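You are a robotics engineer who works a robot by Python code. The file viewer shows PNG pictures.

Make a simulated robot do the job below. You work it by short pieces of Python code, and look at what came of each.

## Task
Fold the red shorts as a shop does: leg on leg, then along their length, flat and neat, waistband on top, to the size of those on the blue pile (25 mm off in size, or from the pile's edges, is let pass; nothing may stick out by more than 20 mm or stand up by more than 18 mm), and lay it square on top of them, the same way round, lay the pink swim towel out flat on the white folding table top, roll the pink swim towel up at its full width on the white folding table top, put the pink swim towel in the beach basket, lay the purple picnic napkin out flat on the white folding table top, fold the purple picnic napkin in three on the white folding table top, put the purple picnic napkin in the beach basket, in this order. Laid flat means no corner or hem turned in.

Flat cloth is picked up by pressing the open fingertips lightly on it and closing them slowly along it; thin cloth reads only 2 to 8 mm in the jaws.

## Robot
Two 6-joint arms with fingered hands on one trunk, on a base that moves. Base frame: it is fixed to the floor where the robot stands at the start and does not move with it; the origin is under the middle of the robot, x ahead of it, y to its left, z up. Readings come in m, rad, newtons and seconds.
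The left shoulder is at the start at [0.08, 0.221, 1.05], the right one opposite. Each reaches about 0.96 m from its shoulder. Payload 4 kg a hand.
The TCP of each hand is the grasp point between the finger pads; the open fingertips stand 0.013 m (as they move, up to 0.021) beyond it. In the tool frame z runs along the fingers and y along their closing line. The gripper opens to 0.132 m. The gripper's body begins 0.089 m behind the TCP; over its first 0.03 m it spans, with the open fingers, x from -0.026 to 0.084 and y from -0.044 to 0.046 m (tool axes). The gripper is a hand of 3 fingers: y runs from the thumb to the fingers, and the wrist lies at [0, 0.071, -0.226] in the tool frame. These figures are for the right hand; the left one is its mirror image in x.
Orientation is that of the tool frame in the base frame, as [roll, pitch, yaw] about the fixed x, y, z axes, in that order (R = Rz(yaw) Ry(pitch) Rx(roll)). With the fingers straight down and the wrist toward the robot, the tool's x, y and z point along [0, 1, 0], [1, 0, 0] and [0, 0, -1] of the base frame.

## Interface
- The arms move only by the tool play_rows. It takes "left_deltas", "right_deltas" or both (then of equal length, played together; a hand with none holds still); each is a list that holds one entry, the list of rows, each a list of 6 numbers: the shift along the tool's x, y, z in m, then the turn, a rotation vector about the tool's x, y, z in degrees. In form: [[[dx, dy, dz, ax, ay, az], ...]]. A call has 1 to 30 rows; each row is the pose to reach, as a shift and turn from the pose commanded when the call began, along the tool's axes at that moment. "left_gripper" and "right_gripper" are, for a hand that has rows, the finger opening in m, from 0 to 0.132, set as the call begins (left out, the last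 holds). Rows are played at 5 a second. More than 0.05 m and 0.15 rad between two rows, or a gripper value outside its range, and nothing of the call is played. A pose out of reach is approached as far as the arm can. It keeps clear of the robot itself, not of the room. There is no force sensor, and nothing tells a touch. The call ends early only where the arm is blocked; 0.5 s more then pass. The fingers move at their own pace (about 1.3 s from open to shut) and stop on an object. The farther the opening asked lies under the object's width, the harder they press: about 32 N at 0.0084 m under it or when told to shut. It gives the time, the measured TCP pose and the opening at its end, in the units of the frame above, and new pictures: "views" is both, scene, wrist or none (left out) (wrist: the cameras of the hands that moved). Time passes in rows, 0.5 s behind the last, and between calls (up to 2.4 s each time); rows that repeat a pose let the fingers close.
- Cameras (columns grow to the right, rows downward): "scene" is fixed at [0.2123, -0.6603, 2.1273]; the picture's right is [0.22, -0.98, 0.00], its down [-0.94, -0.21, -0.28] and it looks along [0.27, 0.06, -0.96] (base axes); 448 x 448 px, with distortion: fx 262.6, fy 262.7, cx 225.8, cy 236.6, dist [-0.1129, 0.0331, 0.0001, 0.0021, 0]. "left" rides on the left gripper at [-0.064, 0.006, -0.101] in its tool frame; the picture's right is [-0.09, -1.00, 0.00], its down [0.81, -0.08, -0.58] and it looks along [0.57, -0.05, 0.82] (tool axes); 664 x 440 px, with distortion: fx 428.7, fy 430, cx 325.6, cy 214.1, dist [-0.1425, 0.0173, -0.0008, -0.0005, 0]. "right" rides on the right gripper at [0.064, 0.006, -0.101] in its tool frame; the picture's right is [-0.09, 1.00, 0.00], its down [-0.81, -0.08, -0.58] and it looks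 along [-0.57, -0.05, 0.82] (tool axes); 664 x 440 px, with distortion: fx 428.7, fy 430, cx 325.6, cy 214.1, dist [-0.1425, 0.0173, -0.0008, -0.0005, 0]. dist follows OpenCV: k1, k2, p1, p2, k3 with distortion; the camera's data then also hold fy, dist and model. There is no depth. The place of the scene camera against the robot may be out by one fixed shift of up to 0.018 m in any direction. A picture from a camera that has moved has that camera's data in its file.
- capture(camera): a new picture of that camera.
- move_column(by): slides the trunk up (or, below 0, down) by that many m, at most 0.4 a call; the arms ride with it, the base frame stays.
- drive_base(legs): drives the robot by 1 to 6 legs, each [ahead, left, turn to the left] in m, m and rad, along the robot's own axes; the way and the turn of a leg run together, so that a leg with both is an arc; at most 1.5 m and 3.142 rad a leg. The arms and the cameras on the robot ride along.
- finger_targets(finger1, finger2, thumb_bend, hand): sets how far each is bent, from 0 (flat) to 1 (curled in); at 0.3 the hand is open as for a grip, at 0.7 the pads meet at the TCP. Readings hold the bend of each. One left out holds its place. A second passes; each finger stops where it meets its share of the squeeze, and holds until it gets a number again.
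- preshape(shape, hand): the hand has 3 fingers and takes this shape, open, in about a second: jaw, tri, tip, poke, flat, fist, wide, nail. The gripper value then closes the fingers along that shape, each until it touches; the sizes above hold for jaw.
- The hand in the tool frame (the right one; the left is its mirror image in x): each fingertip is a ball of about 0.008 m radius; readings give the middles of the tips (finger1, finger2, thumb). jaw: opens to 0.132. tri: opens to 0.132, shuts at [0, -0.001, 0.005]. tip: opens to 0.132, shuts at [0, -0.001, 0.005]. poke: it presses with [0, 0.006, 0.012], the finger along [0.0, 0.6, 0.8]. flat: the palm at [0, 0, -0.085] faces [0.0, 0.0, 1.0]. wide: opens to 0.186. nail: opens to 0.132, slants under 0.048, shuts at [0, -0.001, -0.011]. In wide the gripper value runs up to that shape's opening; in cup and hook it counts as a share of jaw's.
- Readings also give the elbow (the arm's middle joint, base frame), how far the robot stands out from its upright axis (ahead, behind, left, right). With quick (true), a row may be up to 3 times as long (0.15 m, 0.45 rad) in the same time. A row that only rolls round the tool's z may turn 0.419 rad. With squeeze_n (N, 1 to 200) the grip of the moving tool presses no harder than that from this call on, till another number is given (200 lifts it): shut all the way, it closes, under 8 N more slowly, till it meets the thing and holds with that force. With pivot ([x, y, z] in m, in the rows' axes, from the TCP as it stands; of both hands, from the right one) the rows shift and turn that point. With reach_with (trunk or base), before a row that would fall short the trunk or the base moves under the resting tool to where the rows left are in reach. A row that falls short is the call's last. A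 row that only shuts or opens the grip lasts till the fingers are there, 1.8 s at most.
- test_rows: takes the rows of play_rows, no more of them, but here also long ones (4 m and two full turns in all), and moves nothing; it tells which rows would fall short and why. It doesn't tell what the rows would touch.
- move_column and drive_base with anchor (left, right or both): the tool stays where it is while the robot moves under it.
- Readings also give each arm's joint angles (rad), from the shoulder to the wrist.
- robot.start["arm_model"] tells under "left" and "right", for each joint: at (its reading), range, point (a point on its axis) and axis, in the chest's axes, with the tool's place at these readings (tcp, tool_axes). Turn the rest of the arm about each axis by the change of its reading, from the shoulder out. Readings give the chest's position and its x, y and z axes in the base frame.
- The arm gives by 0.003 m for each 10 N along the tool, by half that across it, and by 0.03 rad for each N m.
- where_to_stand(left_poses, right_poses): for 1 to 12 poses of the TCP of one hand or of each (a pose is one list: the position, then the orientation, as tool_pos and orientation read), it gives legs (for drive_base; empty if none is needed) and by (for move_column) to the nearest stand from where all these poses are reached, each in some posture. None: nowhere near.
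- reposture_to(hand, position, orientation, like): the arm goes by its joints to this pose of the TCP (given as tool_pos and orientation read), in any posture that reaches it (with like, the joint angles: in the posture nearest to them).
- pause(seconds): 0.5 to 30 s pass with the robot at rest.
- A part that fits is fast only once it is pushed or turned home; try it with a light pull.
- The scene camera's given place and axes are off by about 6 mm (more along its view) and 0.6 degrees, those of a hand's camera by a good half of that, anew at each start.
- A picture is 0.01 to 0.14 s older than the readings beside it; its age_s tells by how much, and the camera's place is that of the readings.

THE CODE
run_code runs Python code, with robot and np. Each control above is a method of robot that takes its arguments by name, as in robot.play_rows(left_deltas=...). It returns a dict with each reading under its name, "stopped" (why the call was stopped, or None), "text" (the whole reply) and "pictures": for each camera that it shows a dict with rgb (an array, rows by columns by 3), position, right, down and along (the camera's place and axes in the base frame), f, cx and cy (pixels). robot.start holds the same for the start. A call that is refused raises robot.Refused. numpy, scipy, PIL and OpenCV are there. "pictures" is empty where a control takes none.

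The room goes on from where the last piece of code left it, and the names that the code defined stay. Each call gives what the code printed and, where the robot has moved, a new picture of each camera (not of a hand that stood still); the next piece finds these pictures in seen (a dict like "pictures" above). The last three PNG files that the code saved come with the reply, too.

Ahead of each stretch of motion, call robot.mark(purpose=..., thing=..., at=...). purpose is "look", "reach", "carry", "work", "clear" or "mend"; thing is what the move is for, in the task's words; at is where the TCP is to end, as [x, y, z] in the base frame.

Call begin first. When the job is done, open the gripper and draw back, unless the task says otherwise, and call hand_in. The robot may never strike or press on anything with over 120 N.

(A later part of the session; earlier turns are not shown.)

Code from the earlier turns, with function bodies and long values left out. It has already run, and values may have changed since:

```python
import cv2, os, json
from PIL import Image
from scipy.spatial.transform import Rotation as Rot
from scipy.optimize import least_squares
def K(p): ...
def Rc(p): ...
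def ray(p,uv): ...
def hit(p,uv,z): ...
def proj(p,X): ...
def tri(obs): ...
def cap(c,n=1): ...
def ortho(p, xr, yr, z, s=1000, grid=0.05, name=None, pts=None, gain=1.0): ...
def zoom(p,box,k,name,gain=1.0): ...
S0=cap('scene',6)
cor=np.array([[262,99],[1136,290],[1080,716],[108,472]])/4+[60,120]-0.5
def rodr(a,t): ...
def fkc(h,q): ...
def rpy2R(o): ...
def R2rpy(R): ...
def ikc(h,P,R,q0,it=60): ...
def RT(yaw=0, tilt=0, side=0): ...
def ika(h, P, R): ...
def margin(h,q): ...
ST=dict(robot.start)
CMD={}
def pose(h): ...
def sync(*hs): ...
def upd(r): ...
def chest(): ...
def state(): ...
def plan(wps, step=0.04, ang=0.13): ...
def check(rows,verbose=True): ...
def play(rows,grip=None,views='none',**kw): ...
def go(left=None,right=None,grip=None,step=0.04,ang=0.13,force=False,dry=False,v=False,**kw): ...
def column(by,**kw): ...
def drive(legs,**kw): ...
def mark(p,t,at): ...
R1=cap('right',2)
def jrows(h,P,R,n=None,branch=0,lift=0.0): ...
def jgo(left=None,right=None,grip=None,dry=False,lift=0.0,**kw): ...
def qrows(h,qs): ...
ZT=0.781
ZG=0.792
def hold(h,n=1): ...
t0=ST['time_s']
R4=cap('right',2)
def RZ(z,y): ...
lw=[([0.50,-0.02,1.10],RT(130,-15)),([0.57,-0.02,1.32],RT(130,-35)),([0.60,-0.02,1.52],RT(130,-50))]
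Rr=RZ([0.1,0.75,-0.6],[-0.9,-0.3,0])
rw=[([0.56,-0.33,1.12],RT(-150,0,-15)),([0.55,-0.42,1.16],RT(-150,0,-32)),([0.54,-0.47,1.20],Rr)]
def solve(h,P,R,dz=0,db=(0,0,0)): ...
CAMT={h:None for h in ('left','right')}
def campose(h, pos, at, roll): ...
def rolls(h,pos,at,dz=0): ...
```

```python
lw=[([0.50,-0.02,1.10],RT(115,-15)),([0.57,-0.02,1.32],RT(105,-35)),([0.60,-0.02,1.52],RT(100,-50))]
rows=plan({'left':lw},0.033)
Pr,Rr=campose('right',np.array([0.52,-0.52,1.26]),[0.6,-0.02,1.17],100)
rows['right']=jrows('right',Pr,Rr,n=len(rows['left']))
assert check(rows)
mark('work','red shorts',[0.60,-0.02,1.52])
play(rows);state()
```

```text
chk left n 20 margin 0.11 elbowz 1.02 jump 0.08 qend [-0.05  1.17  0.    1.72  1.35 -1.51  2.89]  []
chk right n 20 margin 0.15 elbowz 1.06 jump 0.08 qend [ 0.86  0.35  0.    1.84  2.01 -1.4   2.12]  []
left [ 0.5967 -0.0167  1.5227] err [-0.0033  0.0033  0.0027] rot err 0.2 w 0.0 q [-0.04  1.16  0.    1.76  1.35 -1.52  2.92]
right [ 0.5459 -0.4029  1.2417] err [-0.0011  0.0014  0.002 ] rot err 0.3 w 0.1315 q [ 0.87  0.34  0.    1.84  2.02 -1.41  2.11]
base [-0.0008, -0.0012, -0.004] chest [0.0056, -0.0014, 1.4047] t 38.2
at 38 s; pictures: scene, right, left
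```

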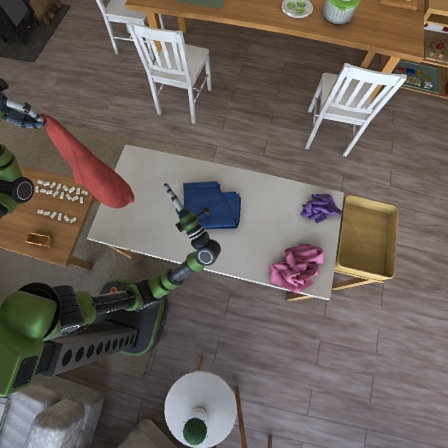

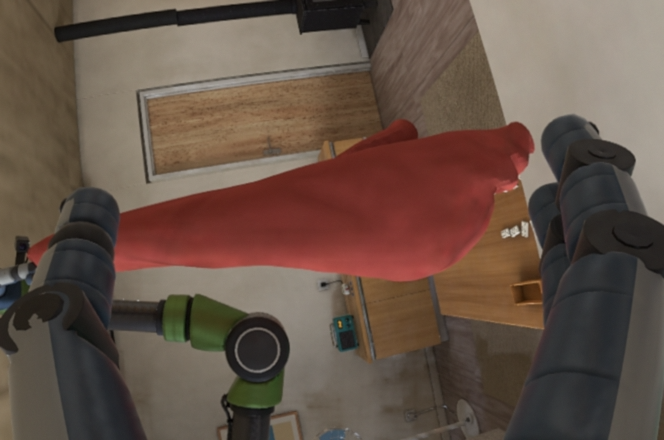

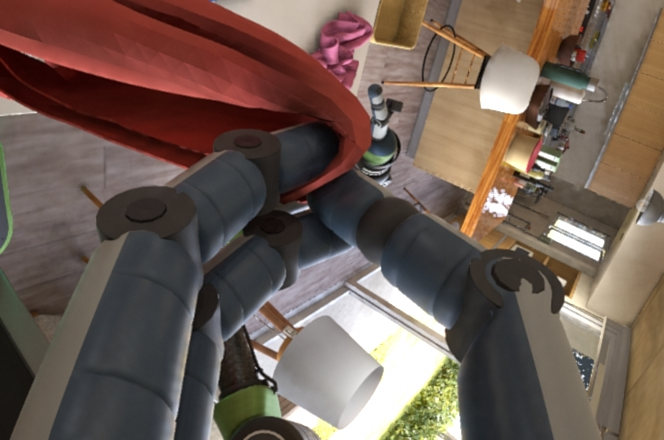

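```python
R5=cap('right',4);S5=cap('scene',4);L5=cap('left',2)
def view(p,at,fov=0.8,size=(900,900),up=(0,0,1),name=None,gain=1.0):
    # upright virtual pinhole view about a point; fov = height of view in m at that point
    o=np.array(p['position']);a=np.array(at)-o;D=np.linalg.norm(a);a/=D;d=-np.array(up,float);d=d-a*(d@a);d/=np.linalg.norm(d);r=np.cross(d,a)
    W,H=size;f=H*D/fov
    v={'position':o,'right':r,'down':d,'along':a,'f':f,'fy':f,'cx':W/2,'cy':H/2,'dist':np.zeros(5)}
    U,V=np.meshgrid(np.arange(W),np.arange(H));X=o+((U-W/2)/f)[...,None]*r+((V-H/2)/f)[...,None]*d+a
    uv=proj(p,X.reshape(-1,3)).reshape(H,W,2).astype(np.float32)
    v['rgb']=np.clip(cv2.remap(p['rgb'],uv[...,0],uv[...,1],cv2.INTER_CUBIC)*gain,0,255).astype(np.uint8)
    if name: Image.fromarray(v['rgb']).save(name)
    return v
def side(vs,name='v.png'): Image.fromarray(np.hstack([v['rgb'] if isinstance(v,dict) else v for v in vs])).save(name)
V1=view(R5,[0.6,-0.02,1.15],0.75,(600,1100),gain=1.4);V2=view(S5,[0.6,-0.02,1.15],0.6,(600,1100),gain=1.4);side([V1,V2])
```

```text
at 43 s; pictures: v.png
```

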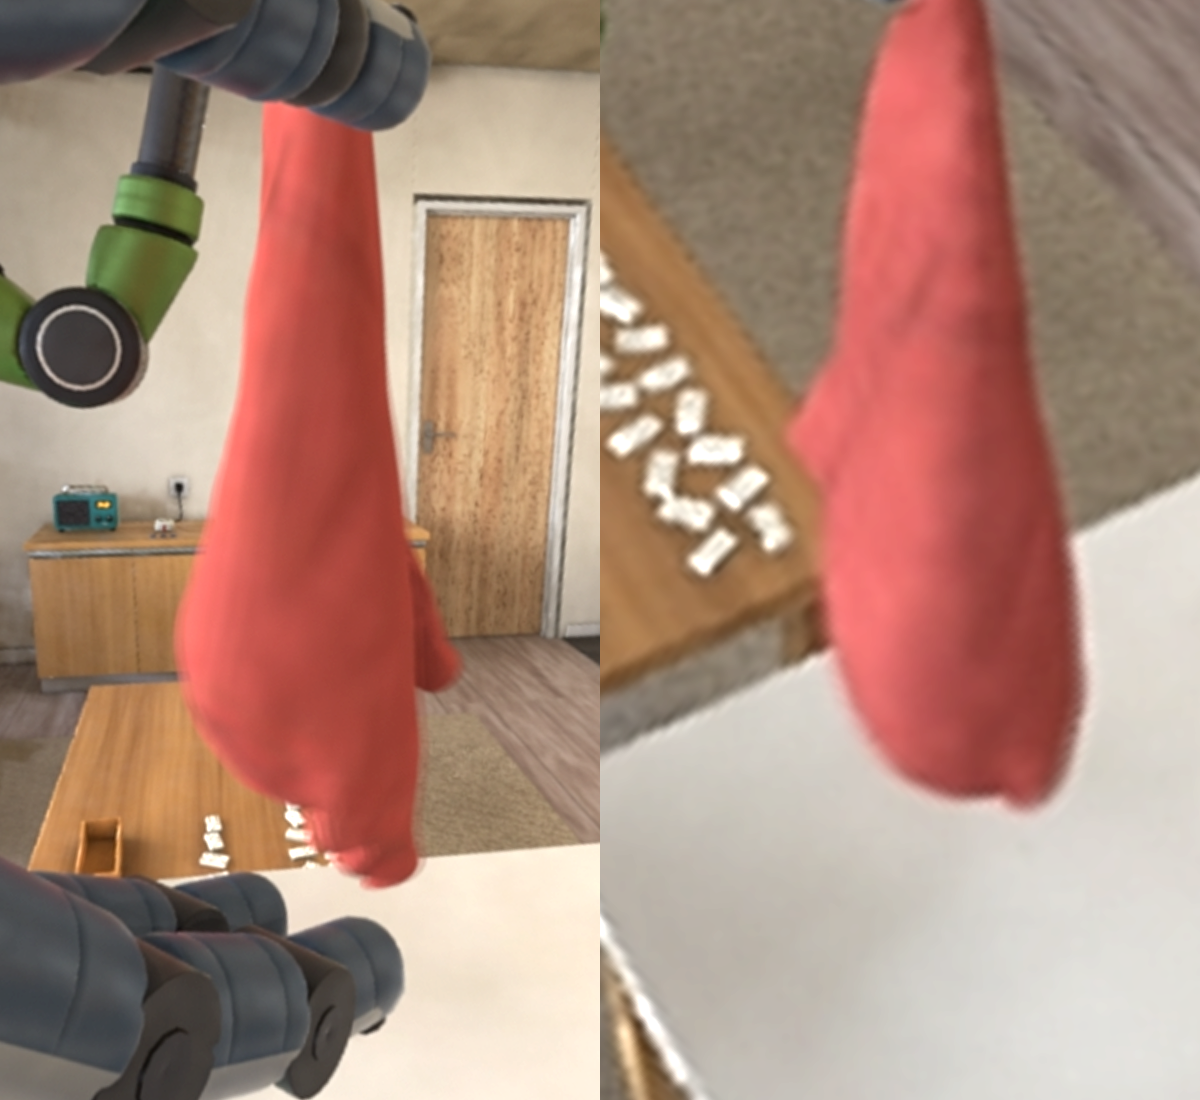

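```python
R5=cap('right',1);S5=cap('scene',1)
V1=view(R5,[0.6,-0.02,1.03],0.3,(800,900),gain=1.4);V2=view(S5,[0.6,-0.02,1.05],0.35,(700,900),gain=1.4);side([V1,V2])
Image.fromarray(cap('left')['rgb']).resize((1328,880),Image.BICUBIC).save('l.png')
```

```text
at 48 s; pictures: v.png, l.png
```

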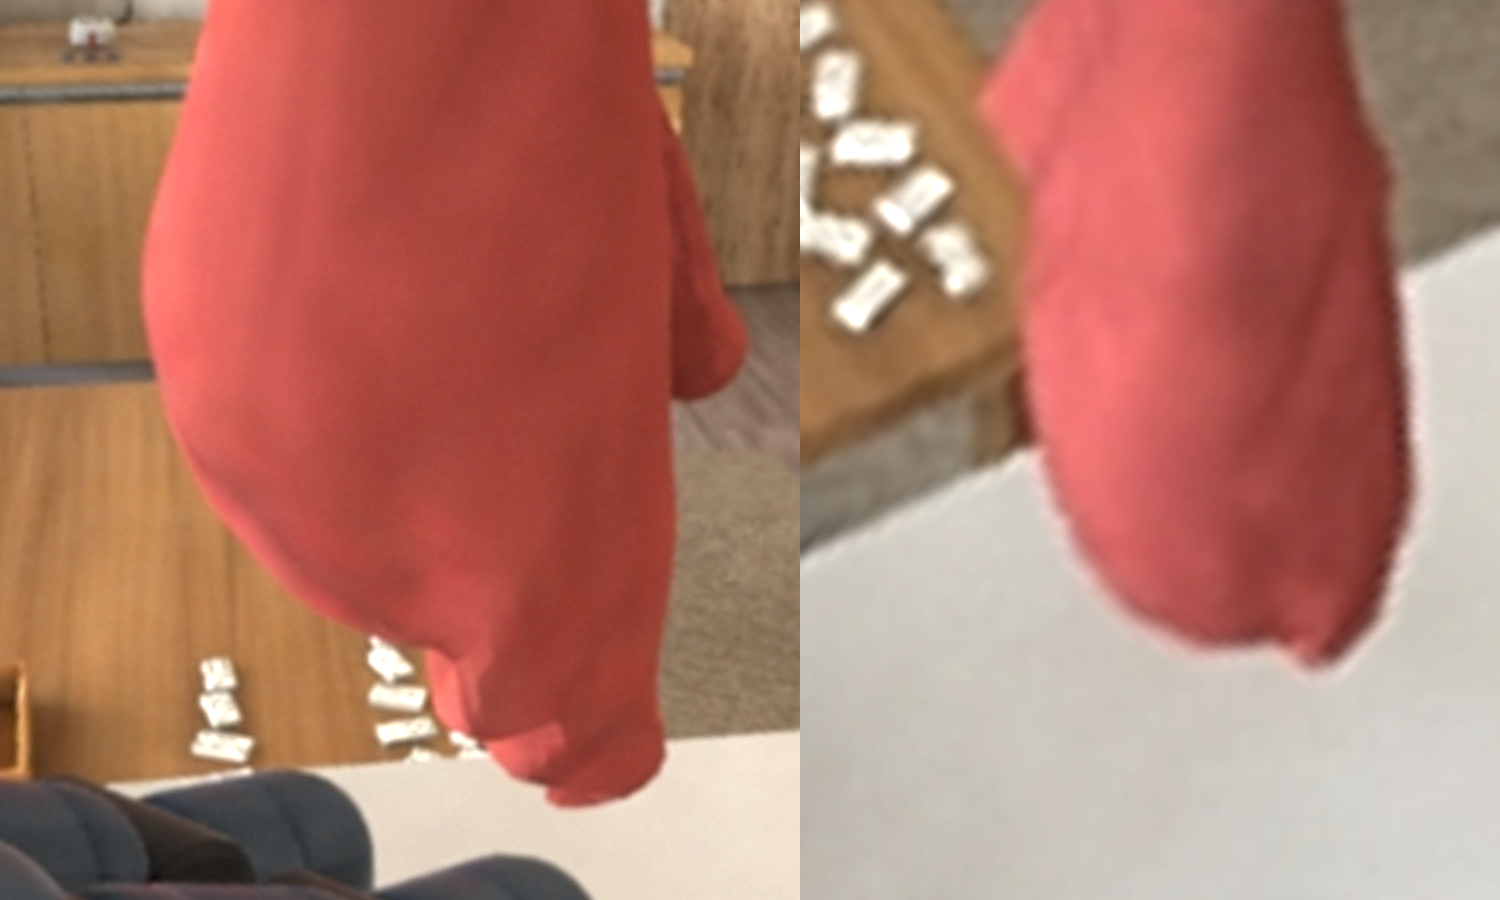

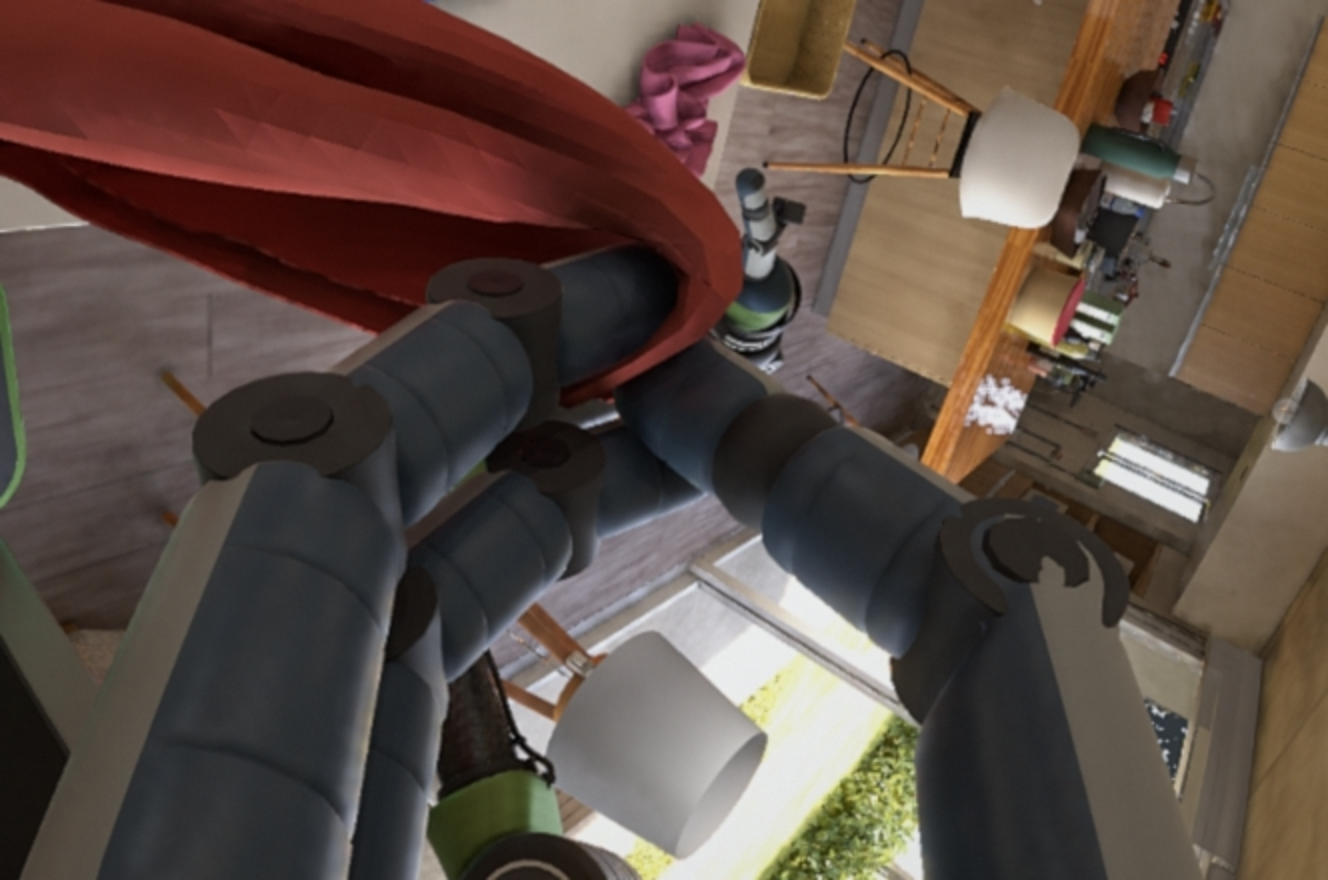

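```python
print('bottom',tri([(V1,[620,800]),(V2,[520,668])]))
print('notch',tri([(V1,[430,650]),(V2,[465,640])]))
T=np.array([0.62,-0.03,0.97])
def rollz(h,P,z,dz=0,stepd=20):
    z=np.array(z,float);z/=np.linalg.norm(z);R0=RZ(z,[0,0,1] if abs(z[2])<0.95 else [1,0,0])
    for r in range(-180,180,stepd):
        R=R0@rodr([0,0,1],np.radians(r));q,m=solve(h,P,R,dz)
        if m>0.03: print(r,'y',R[:,1].round(2),'x',R[:,0].round(2),q.round(2),round(m,2))
rollz('right',T,[0.4,0.8,-0.4]);print();rollz('right',T,[0.7,0.6,-0.3])
```

```text
bottom (array([ 0.66  , -0.0714,  0.9157]), [array([-22.2,   7.1]), array([ 15.9, -10.1])])
notch (array([ 0.6037, -0.0919,  0.9987]), [array([18.1, -8.3]), array([-11.8,   9.9])])
-180 y [-0.18 -0.37 -0.91] x [ 0.89 -0.45 -0.  ] [ 0.04  0.14  0.    1.44  1.87 -1.17  1.45] 0.84
-160 y [-0.48 -0.19 -0.86] x [ 0.78 -0.55 -0.31] [ 0.02  0.08  0.    1.52  1.86 -0.91  1.74] 1.0
-140 y [-0.71  0.01 -0.7 ] x [ 0.57 -0.58 -0.59] [-0.02  0.04  0.    1.61  1.71 -0.65  2.14] 0.86
-120 y [-0.87  0.2  -0.46] x [ 0.29 -0.54 -0.79] [-0.06  0.01  0.    1.69  1.29 -0.48  2.79] 0.21
-100 y [-0.91  0.38 -0.16] x [-0.02 -0.44 -0.9 ] [-0.09  0.    0.    1.76  0.67 -0.5  -2.65] 0.35
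-80 y [-0.85  0.5   0.16] x [-0.34 -0.28 -0.9 ] [-0.11  0.02  0.    1.8   0.31 -0.71 -2.06] 0.77
-60 y [-0.68  0.57  0.46] x [-0.61 -0.09 -0.79] [-0.12  0.07  0.    1.81  0.2  -0.98 -1.7 ] 0.75
-40 y [-0.44  0.57  0.7 ] x [-0.8   0.11 -0.59] [-0.11  0.12  0.    1.8   0.2  -1.24 -1.43] 0.77
-20 y [-0.13  0.5   0.86] x [-0.9   0.3  -0.31] [-0.1   0.18  0.    1.75  0.27 -1.48 -1.19] 0.53
0 y [0.18 0.37 0.91] x [-0.89  0.45  0.  ] [-0.07  0.24  0.    1.69  0.38 -1.67 -0.95] 0.33
20 y [0.48 0.19 0.86] x [-0.78  0.55  0.31] [-0.04  0.29  0.    1.6   0.54 -1.82 -0.69] 0.19
40 y [ 0.71 -0.01  0.7 ] x [-0.57  0.58  0.59] [-0.01  0.33  0.    1.52  0.74 -1.92 -0.42] 0.09
60 y [ 0.87 -0.2   0.46] x [-0.29  0.54  0.79] [ 0.01  0.35  0.    1.43  0.95 -1.96 -0.14] 0.05
80 y [ 0.91 -0.38  0.16] x [0.02 0.44 0.9 ] [ 0.04  0.36  0.    1.36  1.17 -1.94  0.15] 0.06
100 y [ 0.85 -0.5  -0.16] x [0.34 0.28 0.9 ] [ 0.06  0.34  0.    1.31  1.38 -1.88  0.43] 0.13
120 y [ 0.68 -0.57 -0.46] x [0.61 0.09 0.79] [ 0.07  0.31  0.    1.3   1.56 -1.77  0.69] 0.24
140 y [ 0.44 -0.57 -0.7 ] x [ 0.8  -0.11  0.59] [ 0.07  0.27  0.    1.32  1.71 -1.61  0.95] 0.4
160 y [ 0.13 -0.5  -0.86] x [ 0.9  -0.3   0.31] [ 0.06  0.21  0.    1.36  1.82 -1.4   1.2 ] 0.6

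-180 y [-0.23 -0.2  -0.95] x [ 0.65 -0.76 -0.  ] [-0.1  -0.05  0.    1.58  2.23 -0.73  1.02] 0.63
-160 y [-0.44  0.07 -0.89] x [ 0.53 -0.78 -0.33] [-0.16 -0.08  0.    1.63  2.47 -0.48  1.07] 0.39
-120 y [-0.68  0.56 -0.48] x [ 0.12 -0.55 -0.82] [-0.27 -0.11  0.    1.75 -1.63 -0.16 -0.55] 0.82
-100 y [-0.68  0.71 -0.17] x [-0.12 -0.33 -0.94] [-0.3  -0.11  0.    1.81 -0.85 -0.39 -1.05] 0.76
-80 y [-0.6   0.78  0.17] x [-0.34 -0.07 -0.94] [-0.31 -0.08  0.    1.85 -0.56 -0.64 -1.06] 0.71
-60 y [-0.45  0.76  0.48] x [-0.53  0.21 -0.82] [-0.3  -0.05  0.    1.88 -0.34 -0.88 -0.97] 0.68
-40 y [-0.24  0.64  0.73] x [-0.65  0.45 -0.61] [-0.26 -0.01  0.    1.89 -0.14 -1.1  -0.85] 0.67
-20 y [-0.    0.45  0.89] x [-0.69  0.64 -0.33] [-0.22  0.03  0.    1.88  0.06 -1.29 -0.69] 0.68
0 y [0.23 0.2  0.95] x [-0.65  0.76  0.  ] [-0.17  0.07  0.    1.85  0.28 -1.43 -0.51] 0.58
20 y [ 0.44 -0.07  0.89] x [-0.53  0.78  0.33] [-0.11  0.09  0.    1.8   0.51 -1.52 -0.32] 0.48
40 y [ 0.6  -0.33  0.73] x [-0.35  0.71  0.61] [-0.07  0.11  0.    1.75  0.74 -1.57 -0.11] 0.44
60 y [ 0.68 -0.56  0.48] x [-0.12  0.55  0.82] [-0.03  0.12  0.    1.69  0.98 -1.56  0.09] 0.44
80 y [ 0.68 -0.71  0.17] x [0.12 0.33 0.94] [-0.    0.11  0.    1.63  1.21 -1.51  0.28] 0.49
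100 y [ 0.6  -0.78 -0.17] x [0.34 0.07 0.94] [ 0.01  0.09  0.    1.58  1.42 -1.43  0.46] 0.58
120 y [ 0.45 -0.76 -0.48] x [ 0.53 -0.21  0.82] [ 0.01  0.07  0.    1.55  1.63 -1.3   0.63] 0.7
140 y [ 0.24 -0.64 -0.73] x [ 0.65 -0.45  0.61] [-0.02  0.03  0.    1.54  1.83 -1.15  0.78] 0.86
160 y [ 0.   -0.45 -0.89] x [ 0.69 -0.64  0.33] [-0.05 -0.01  0.    1.55  2.03 -0.95  0.92] 0.84
at 48 s; pictures: none, as the robot has not moved
```

```python
zd=np.array([0.65,0.72,-0.2]);zd/=np.linalg.norm(zd)
Rg=RZ(zd,[0.72,-0.65,-0.1]);T=np.array([0.64,-0.06,0.95])
mark('reach','red shorts',T)
jgo(right=(T-0.17*zd+[0,0,0.02],Rg));state()
R6=cap('right');Image.fromarray(R6['rgb']).resize((1328,880),Image.BICUBIC).save('r.png')
```

```text
left [ 0.5958 -0.0163  1.5215] err [-0.0042  0.0037  0.0015] rot err 0.2 w 0.0 q [-0.04  1.16  0.    1.76  1.35 -1.52  2.92]
right [ 0.5277 -0.1828  1.0045] err [-0.0007  0.0008  0.0002] rot err 0.2 w 0.1315 q [ 0.46  0.02  0.    1.7   1.54 -2.01  0.33]
base [-0.0008, -0.0012, -0.004] chest [0.004, -0.0009, 1.4044] t 52.1
at 52 s; pictures: scene, right, r.png
```

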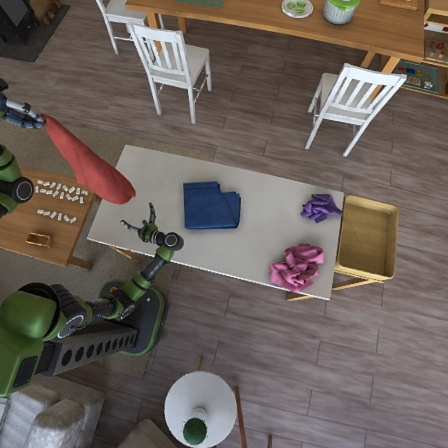

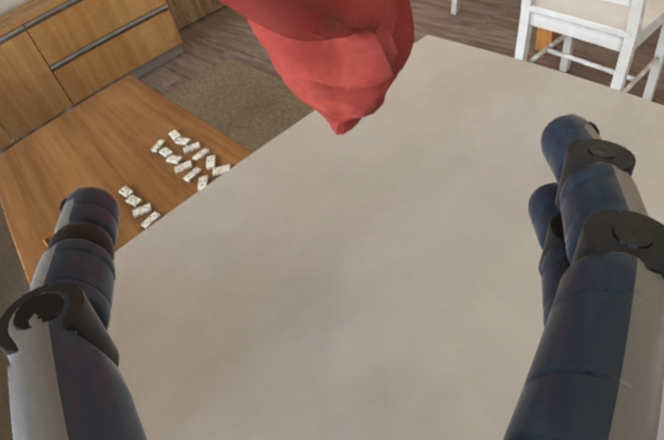

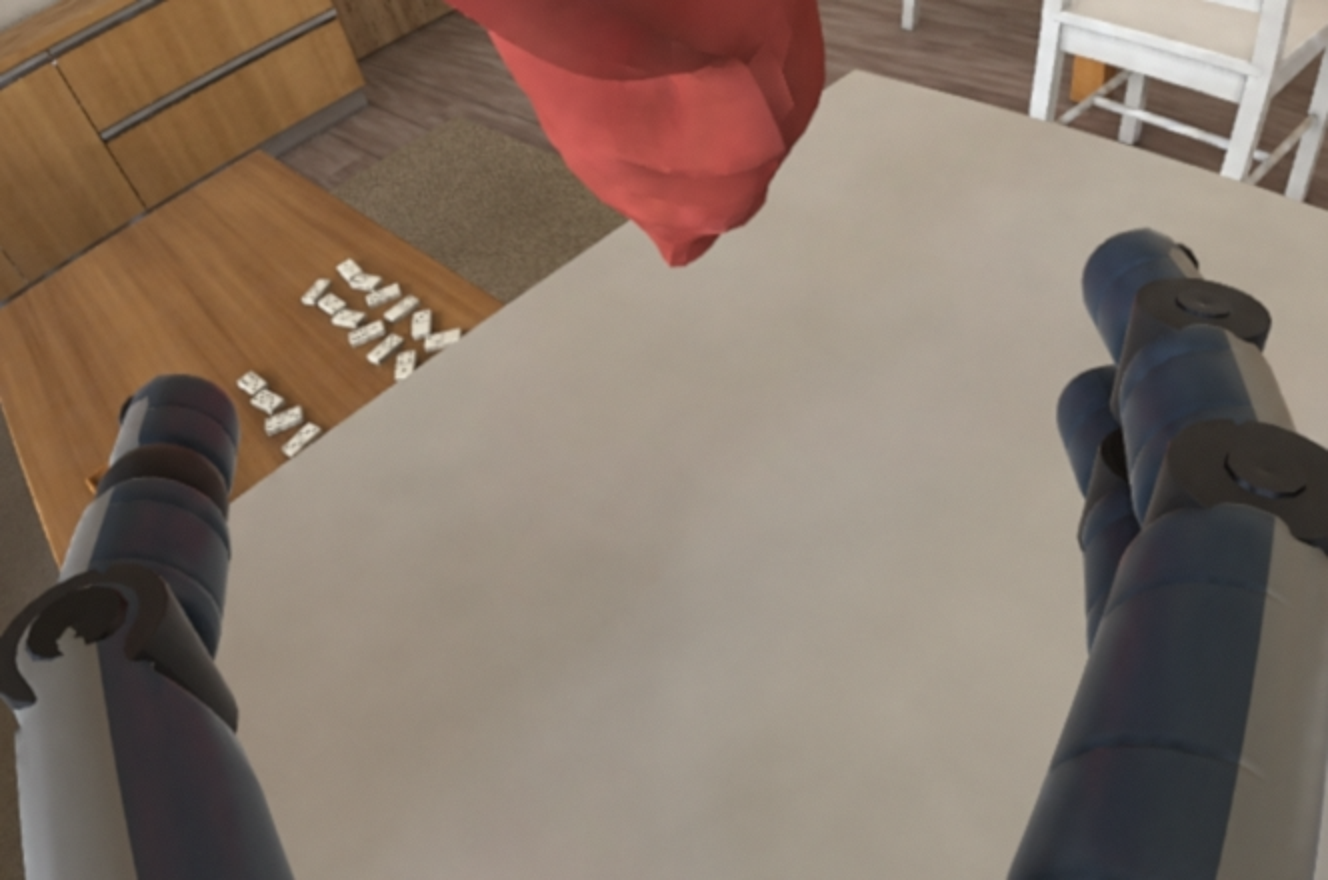

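```python
def redmask(p):
    a=p['rgb'].astype(float);return (a[...,0]>1.55*a[...,1])&(a[...,0]>1.55*a[...,2])&(np.abs(a[...,1]-a[...,2])<0.22*a[...,1]+6)&(a[...,0]>35)
for i in range(5):
    p=cap('right');m=redmask(p);m[:,:250]=0;m[:,450:]=0;m[200:]=0;ys,xs=np.nonzero(m);print(xs[ys>=ys.max()-1].mean(),ys.max())
print(tri([(V1,[575,805]),(R6,[340,133])]))
S6=cap('scene');V2=view(S6,[0.6,-0.02,1.05],0.35,(700,900),gain=1.4,name='v.png')
```

```text
333.7894736842105 130
333.7894736842105 130
333.7894736842105 130
333.7894736842105 130
333.7894736842105 130
(array([ 0.6661, -0.0214,  0.874 ]), [array([-1.3, 10.4]), array([-1.7, -4.3])])
at 54 s; pictures: v.png
```

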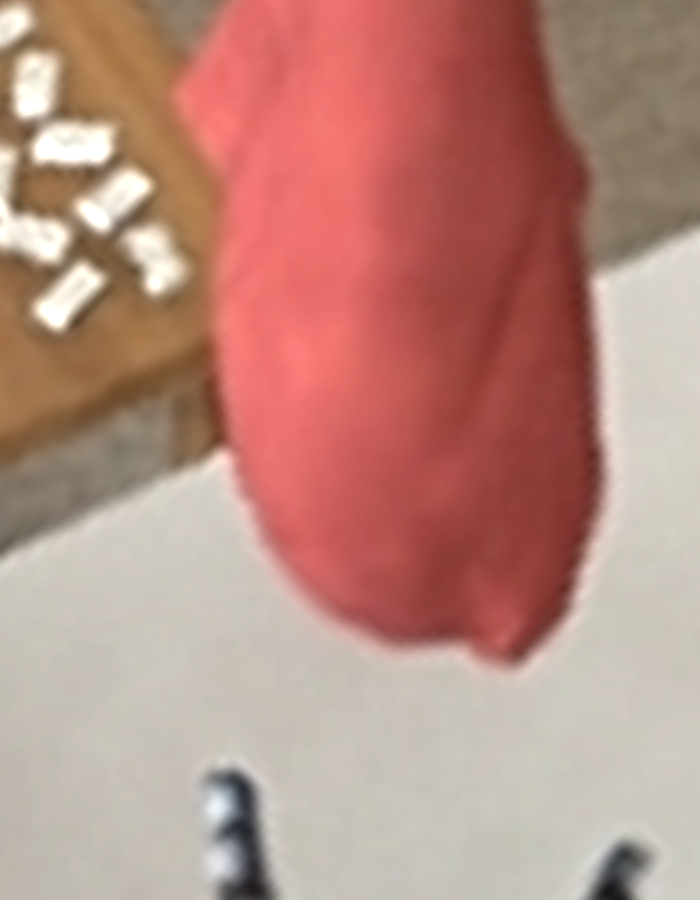

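```python
R6=cap('right')
def tips(h):
    P,R=pose(h);return P+np.array(ST[h+'_fingertips'])@R.T
print(tips('right'),proj(V2,tips('right')))
print(tri([(V2,[505,665]),(R6,[334,130])]))
print(tri([(V2,[505+12,665-5]),(R6,[334,130])]))
zoom(R6,(200,0,460,160),5,'r.png',1.3)
```

```text
[[ 0.5873 -0.2277  1.008 ]
 [ 0.5822 -0.2305  0.9841]
 [ 0.4758 -0.1287  1.0107]] [[612.8389 926.3899]
 [601.4342 967.729 ]
 [215.7205 857.7154]]
(array([ 0.646 , -0.0549,  0.9007]), [array([-19.7,  -2.6]), array([11.2, -2.1])])
(array([ 0.6511, -0.0521,  0.897 ]), [array([-25.3,  -3.1]), array([14.1, -2.8])])
at 54 s; pictures: r.png
```

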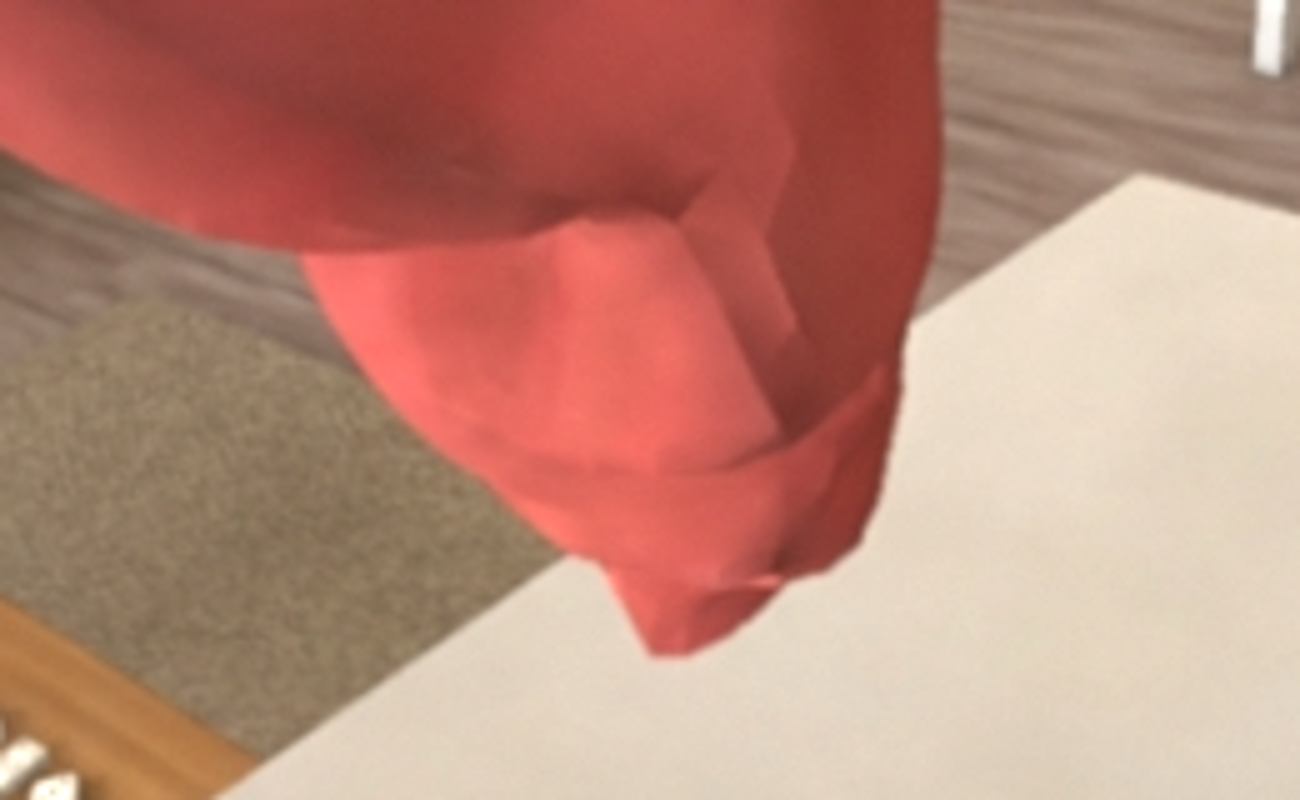

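```python
zoom(S6,(105,185,185,265),12,'a.png',1.2);zoom(R1,(390,200,560,400),5,'b.png')
print(proj(S6,tips('right')),proj(S6,tips('left')))
zoom(S6,(0,85,80,165),12,'c.png',1.2)
print(hit(R6,[428,34.6],ZT),hit(R1,[411,319],ZT),hit(S0,cor,ZT))
```

```text
[[152.6364 208.1689]
 [154.2011 211.203 ]
 [125.0049 225.8688]] [[ 46.5966 124.7967]
 [ 43.007  129.499 ]
 [ 44.4835 126.7497]]
[1.003 0.133 0.781] [ 0.3784 -1.1811  0.781 ] [[ 1.0328  0.1625  0.781 ]
 [ 1.002  -1.1754  0.781 ]
 [ 0.3884 -1.1619  0.781 ]
 [ 0.4179  0.1748  0.781 ]]
at 54 s; pictures: a.png, b.png, c.png
```

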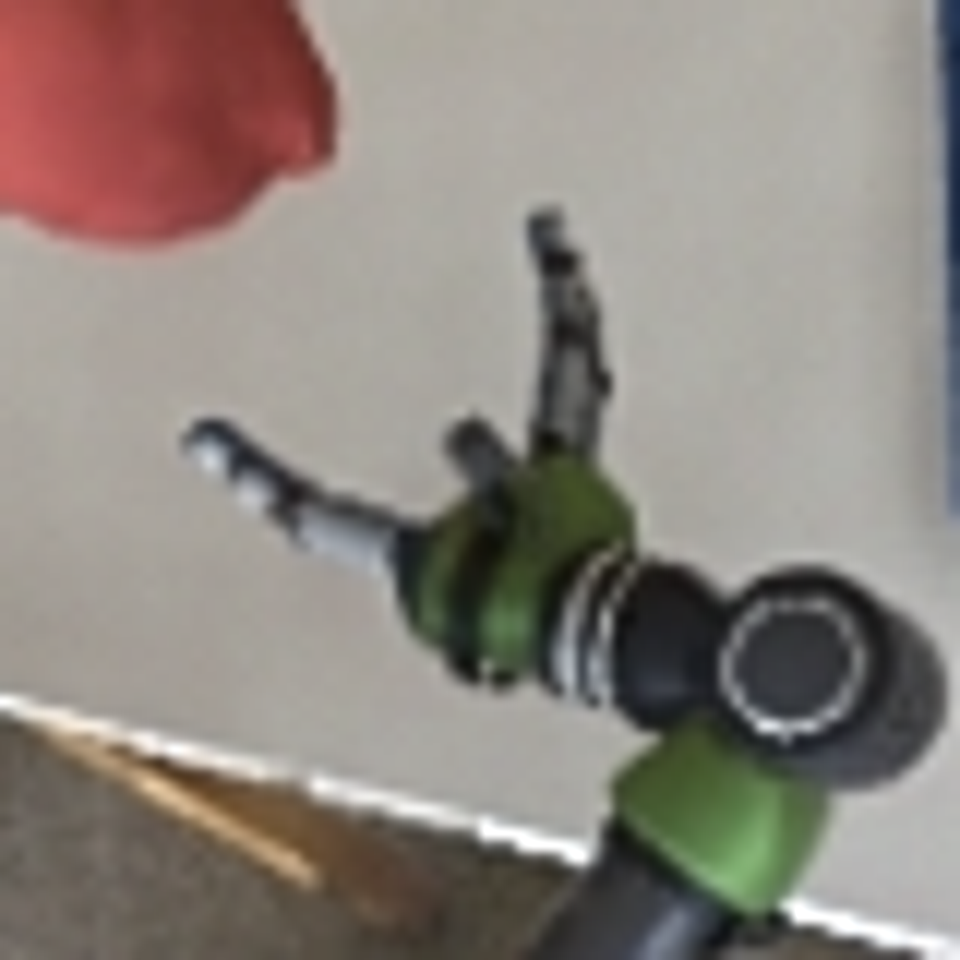

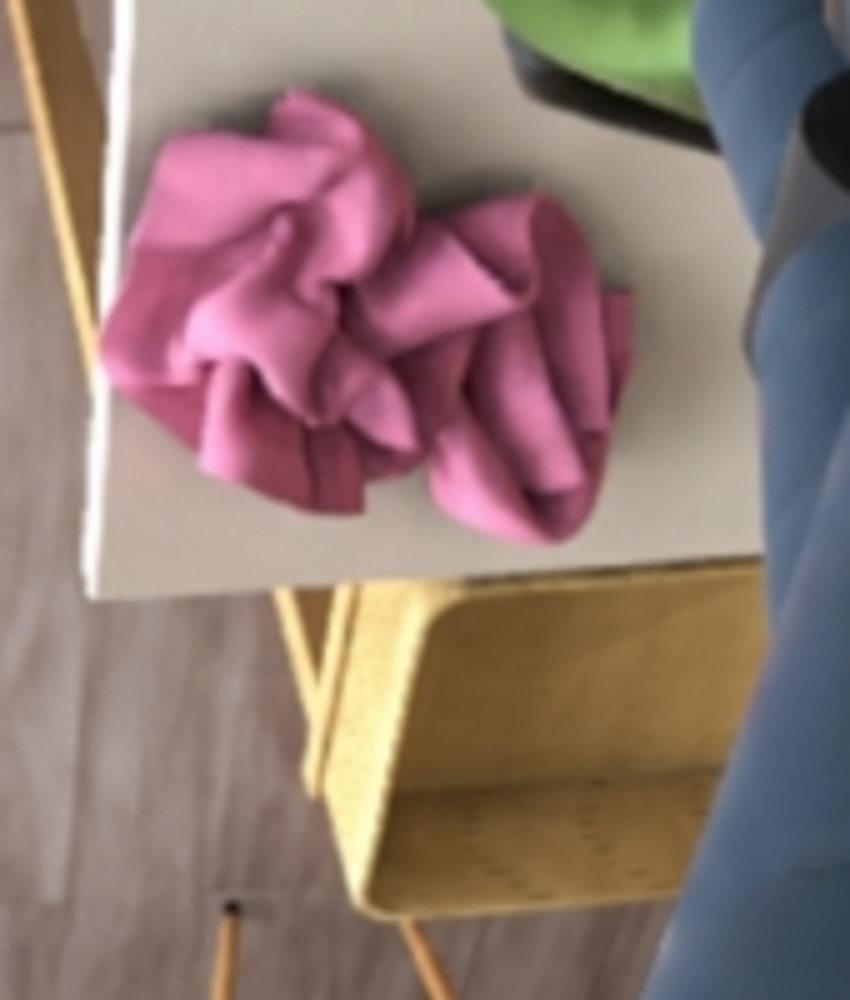

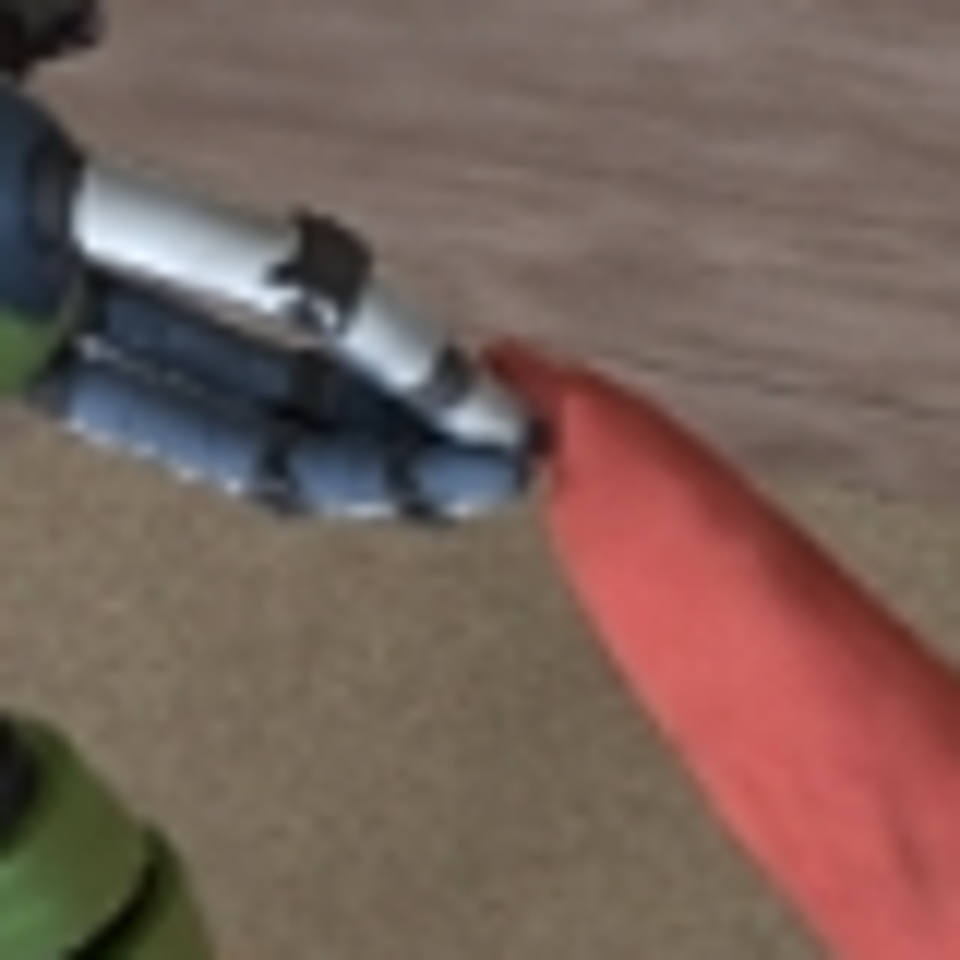

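```python
CAL=[(tips('right')[0],np.array([545,226])/12+[105,185]-.5,1.0),(tips('right')[2],np.array([205,440])/12+[105,185]-.5,1.0),
     (tips('left')[2],np.array([528,432])/12+[0,85]-.5,1.0),(np.array([0.395,0.154,ZT]),cor[3],1.0),(np.array([1.003,0.133,ZT]),cor[0],0.4),(np.array([0.374,-1.181,ZT]),cor[2],0.4)]
S_raw={k:np.array(S0[k]) for k in ('position','right','down','along')}
def fixs(p,x=None):
    x=SX if x is None else x;q=dict(p);M=Rot.from_rotvec(x[3:]).as_matrix()
    q['position']=S_raw['position']+x[:3]
    for k in ('right','down','along'): q[k]=M@S_raw[k]
    return q
def calib():
    def res(x):
        q=fixs(S0,x);return np.r_[np.concatenate([(proj(q,X)-uv)*w/0.6 for X,uv,w in CAL]),x[:3]/0.012,x[3:]/0.008]
    r=least_squares(res,np.zeros(6));print(r.x,r.fun.round(1));return r.x
SX=calib()
S6c=fixs(S6);print(hit(S6c,cor,ZT))
print(tri([(S6c,np.array([325,160])/12+[105,185]-.5),(R6,[334,130])]))
print(tri([(S6c,np.array([325,160])/12+[105,185]-.5),(R6,[360,113])]))
```

```text
[-0.0151 -0.0101  0.0049 -0.009   0.0022  0.0044] [ 0.4  0.4  1.6 -0.4 -0.9 -0.  -0.7  0.1  0.6  0.6 -0.7 -0.2 -1.3 -0.8  0.4 -1.1  0.3  0.5]
[[ 1.0086  0.1413  0.781 ]
 [ 0.9908 -1.1971  0.781 ]
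 [ 0.3737 -1.1868  0.781 ]
 [ 0.3958  0.1517  0.781 ]]
(array([ 0.6167, -0.0906,  0.9334]), [array([-1.2,  0.8]), array([11.6, -2.3])])
(array([ 0.6178, -0.1028,  0.9479]), [array([ 0.2, -0.1]), array([-1.7,  0. ])])
at 54 s; pictures: none, as the robot has not moved
```

```python
T=np.array([0.63,-0.08,0.94])
zd=np.array([0.72,0.62,-0.2]);zd/=np.linalg.norm(zd);Rg=RZ(zd,[0.62,-0.75,-0.15])
go(right=[(T-0.075*zd+[0,0,0.005],Rg)],v=True)
R7=cap('right');Image.fromarray(R7['rgb']).resize((1328,880),Image.BICUBIC).save('r.png')
```

```text
chk right n 3 margin 0.11 elbowz 1.02 jump 0.11 qend [ 0.28  0.01  0.    1.59  1.51 -1.68  0.27]  []
at 56 s; pictures: scene, right, r.png
```

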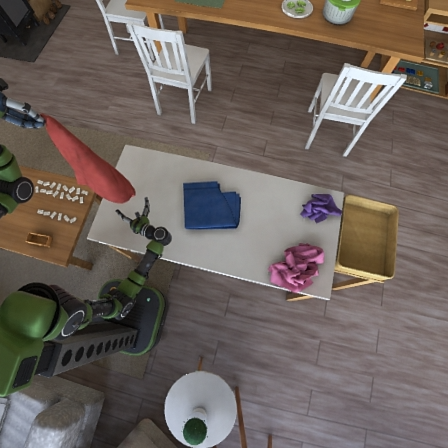

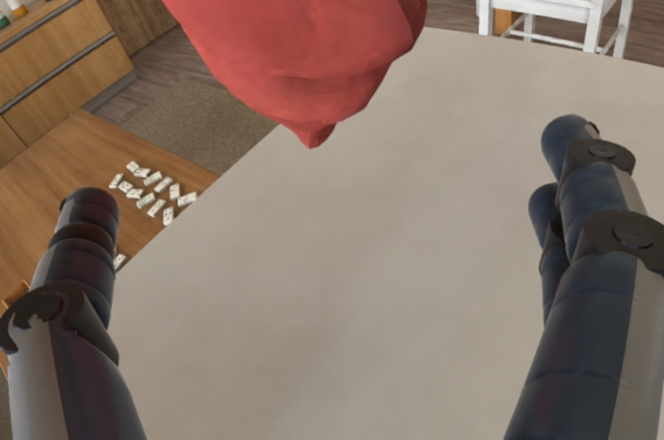

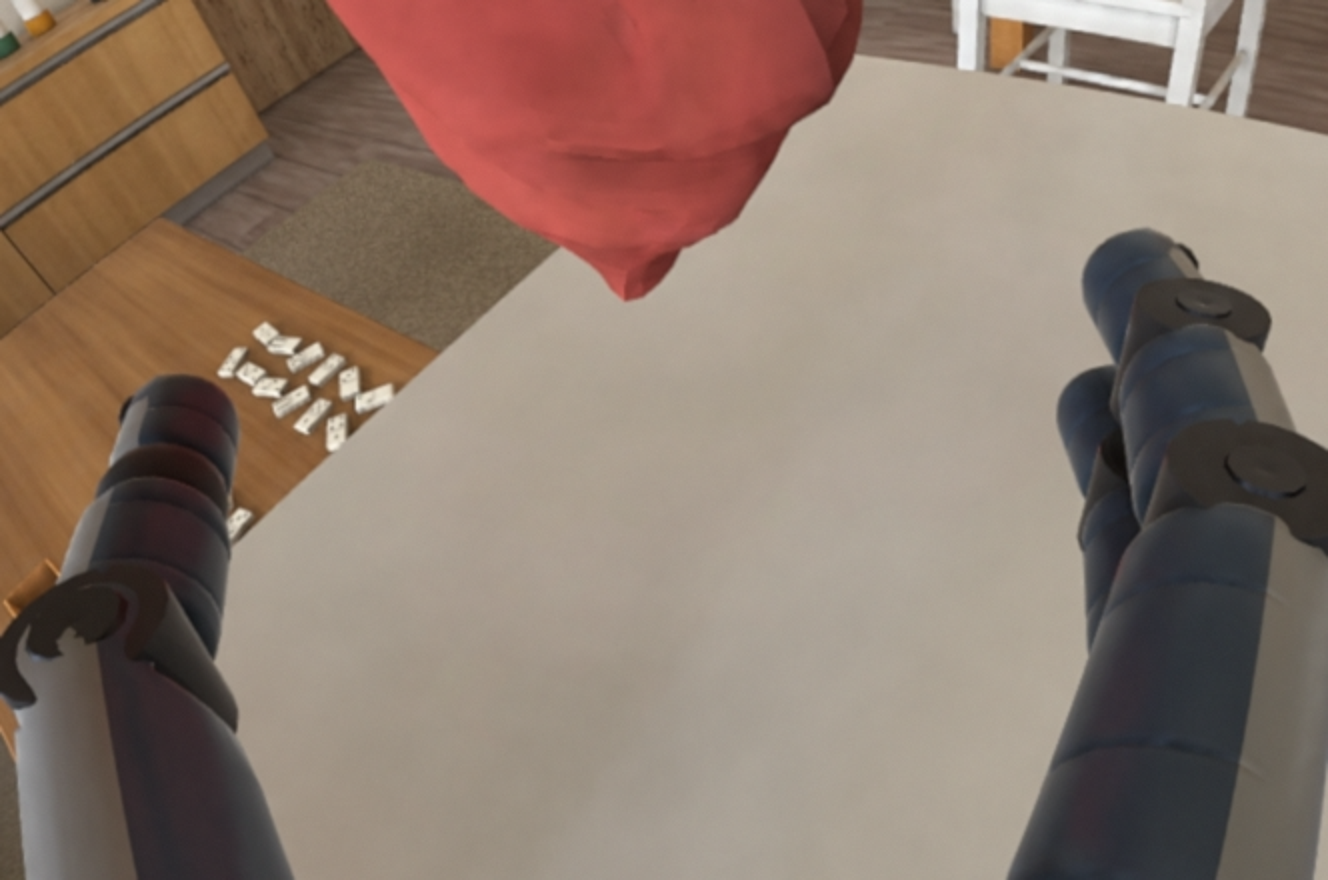

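```python
def f6(u,v): return np.array([u,v])/5+[200,0]-.4
def f7(u,v): return np.array([u,v])/2-.25
for a,b in (((665,658),(630,300)),((607,567),(560,247)),((785,585),(680,250)),((862,540),(738,217)),((781,433),(832,92))):
    print(tri([(R6,f6(*a)),(R7,f7(*b))]))
print(R6['position'],R7['position'])
```

```text
(array([ 0.629 , -0.0626,  0.9129]), [array([ 1. , -1.3]), array([-1.2,  1.9])])
(array([ 0.3964, -0.3693,  1.1777]), [array([-10321., -10113.]), array([-10279.8, -10123.2])])
(array([ 0.6684, -0.0449,  0.8949]), [array([ 0.3, -1.4]), array([-0.2,  1.9])])
(array([ 0.6285, -0.1039,  0.9474]), [array([ 0. , -2.5]), array([0.4, 3.6])])
(array([ 0.551 , -0.1773,  1.0248]), [array([-1.2, -3.6]), array([ 4.6, 11. ])])
[ 0.4784 -0.257   1.0865] [ 0.5209 -0.1959  1.0441]
at 56 s; pictures: none, as the robot has not moved
```

```python
T=np.array([0.632,-0.068,0.934])
mark('reach','red shorts',T)
go(right=[(T,Rg)],step=0.025,grip={'right':0.11})
def shut(*hs,n=5,**kw):
    play({h:hold(h,n) for h in hs},grip={h:0.0 for h in hs},**kw)
    for h in hs: print(h,'w',ST[h+'_gripper_width'],ST[h+'_fingertips'])
shut('right',squeeze_n=200)
```

```text
right w 0.0 [[0.0117, 0.0079, 0.006], [-0.0124, 0.0078, 0.0062], [-0.0002, -0.0073, 0.0048]]
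at 62 s; pictures: scene, right
```

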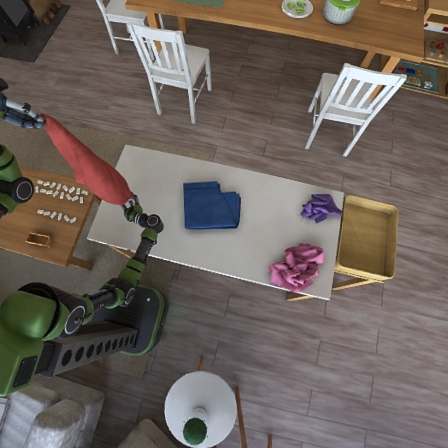

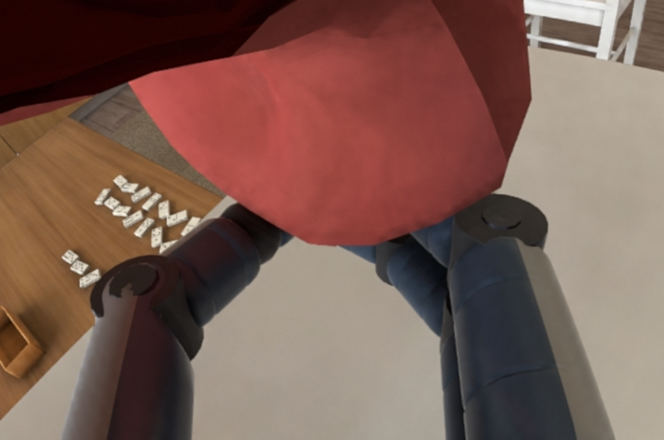

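```python
Rr2=RZ([0.6,0.6,-0.5],[0.2,-0.75,-0.6])
lw=[([0.60,0.08,1.44],RT(100,-45)),([0.62,0.19,1.27],RT(105,-35))]
rw=[([0.63,-0.19,1.04],RZ([0.7,0.6,-0.3],[0.45,-0.75,-0.4])),([0.64,-0.30,1.27],Rr2)]
mark('work','red shorts',[0.64,-0.30,1.27])
go(left=lw,right=rw,step=0.03,v=True);state();print(ST['right_fingertips'])
S7=fixs(cap('scene'));view(S7,[0.62,-0.05,1.15],0.7,(1000,900),gain=1.3,name='v.png')
```

```text
chk left n 15 margin 0.12 elbowz 1.15 jump 0.04 qend [ 0.3   0.77  0.    1.77  1.45 -1.8   2.51]  []
chk right n 15 margin 0.30 elbowz 1.03 jump 0.12 qend [ 0.55  0.63  0.    1.76  1.75 -1.71  1.76]  []
left [0.6175 0.1916 1.2708] err [-0.0025  0.0016  0.0008] rot err 0.4 w 0.0 q [ 0.31  0.74  0.    1.8   1.46 -1.8   2.52]
right [ 0.6386 -0.2988  1.2713] err [-0.0014  0.0012  0.0013] rot err 0.3 w 0.0 q [ 0.56  0.61  0.    1.77  1.75 -1.71  1.76]
base [-0.0008, -0.0012, -0.004] chest [0.0045, -0.0007, 1.4044] t 65.9
[[0.0115, 0.0053, 0.006], [-0.0121, 0.0034, 0.0052], [-0.0005, -0.0061, 0.0036]]
at 66 s; pictures: scene, right, left, v.png
```

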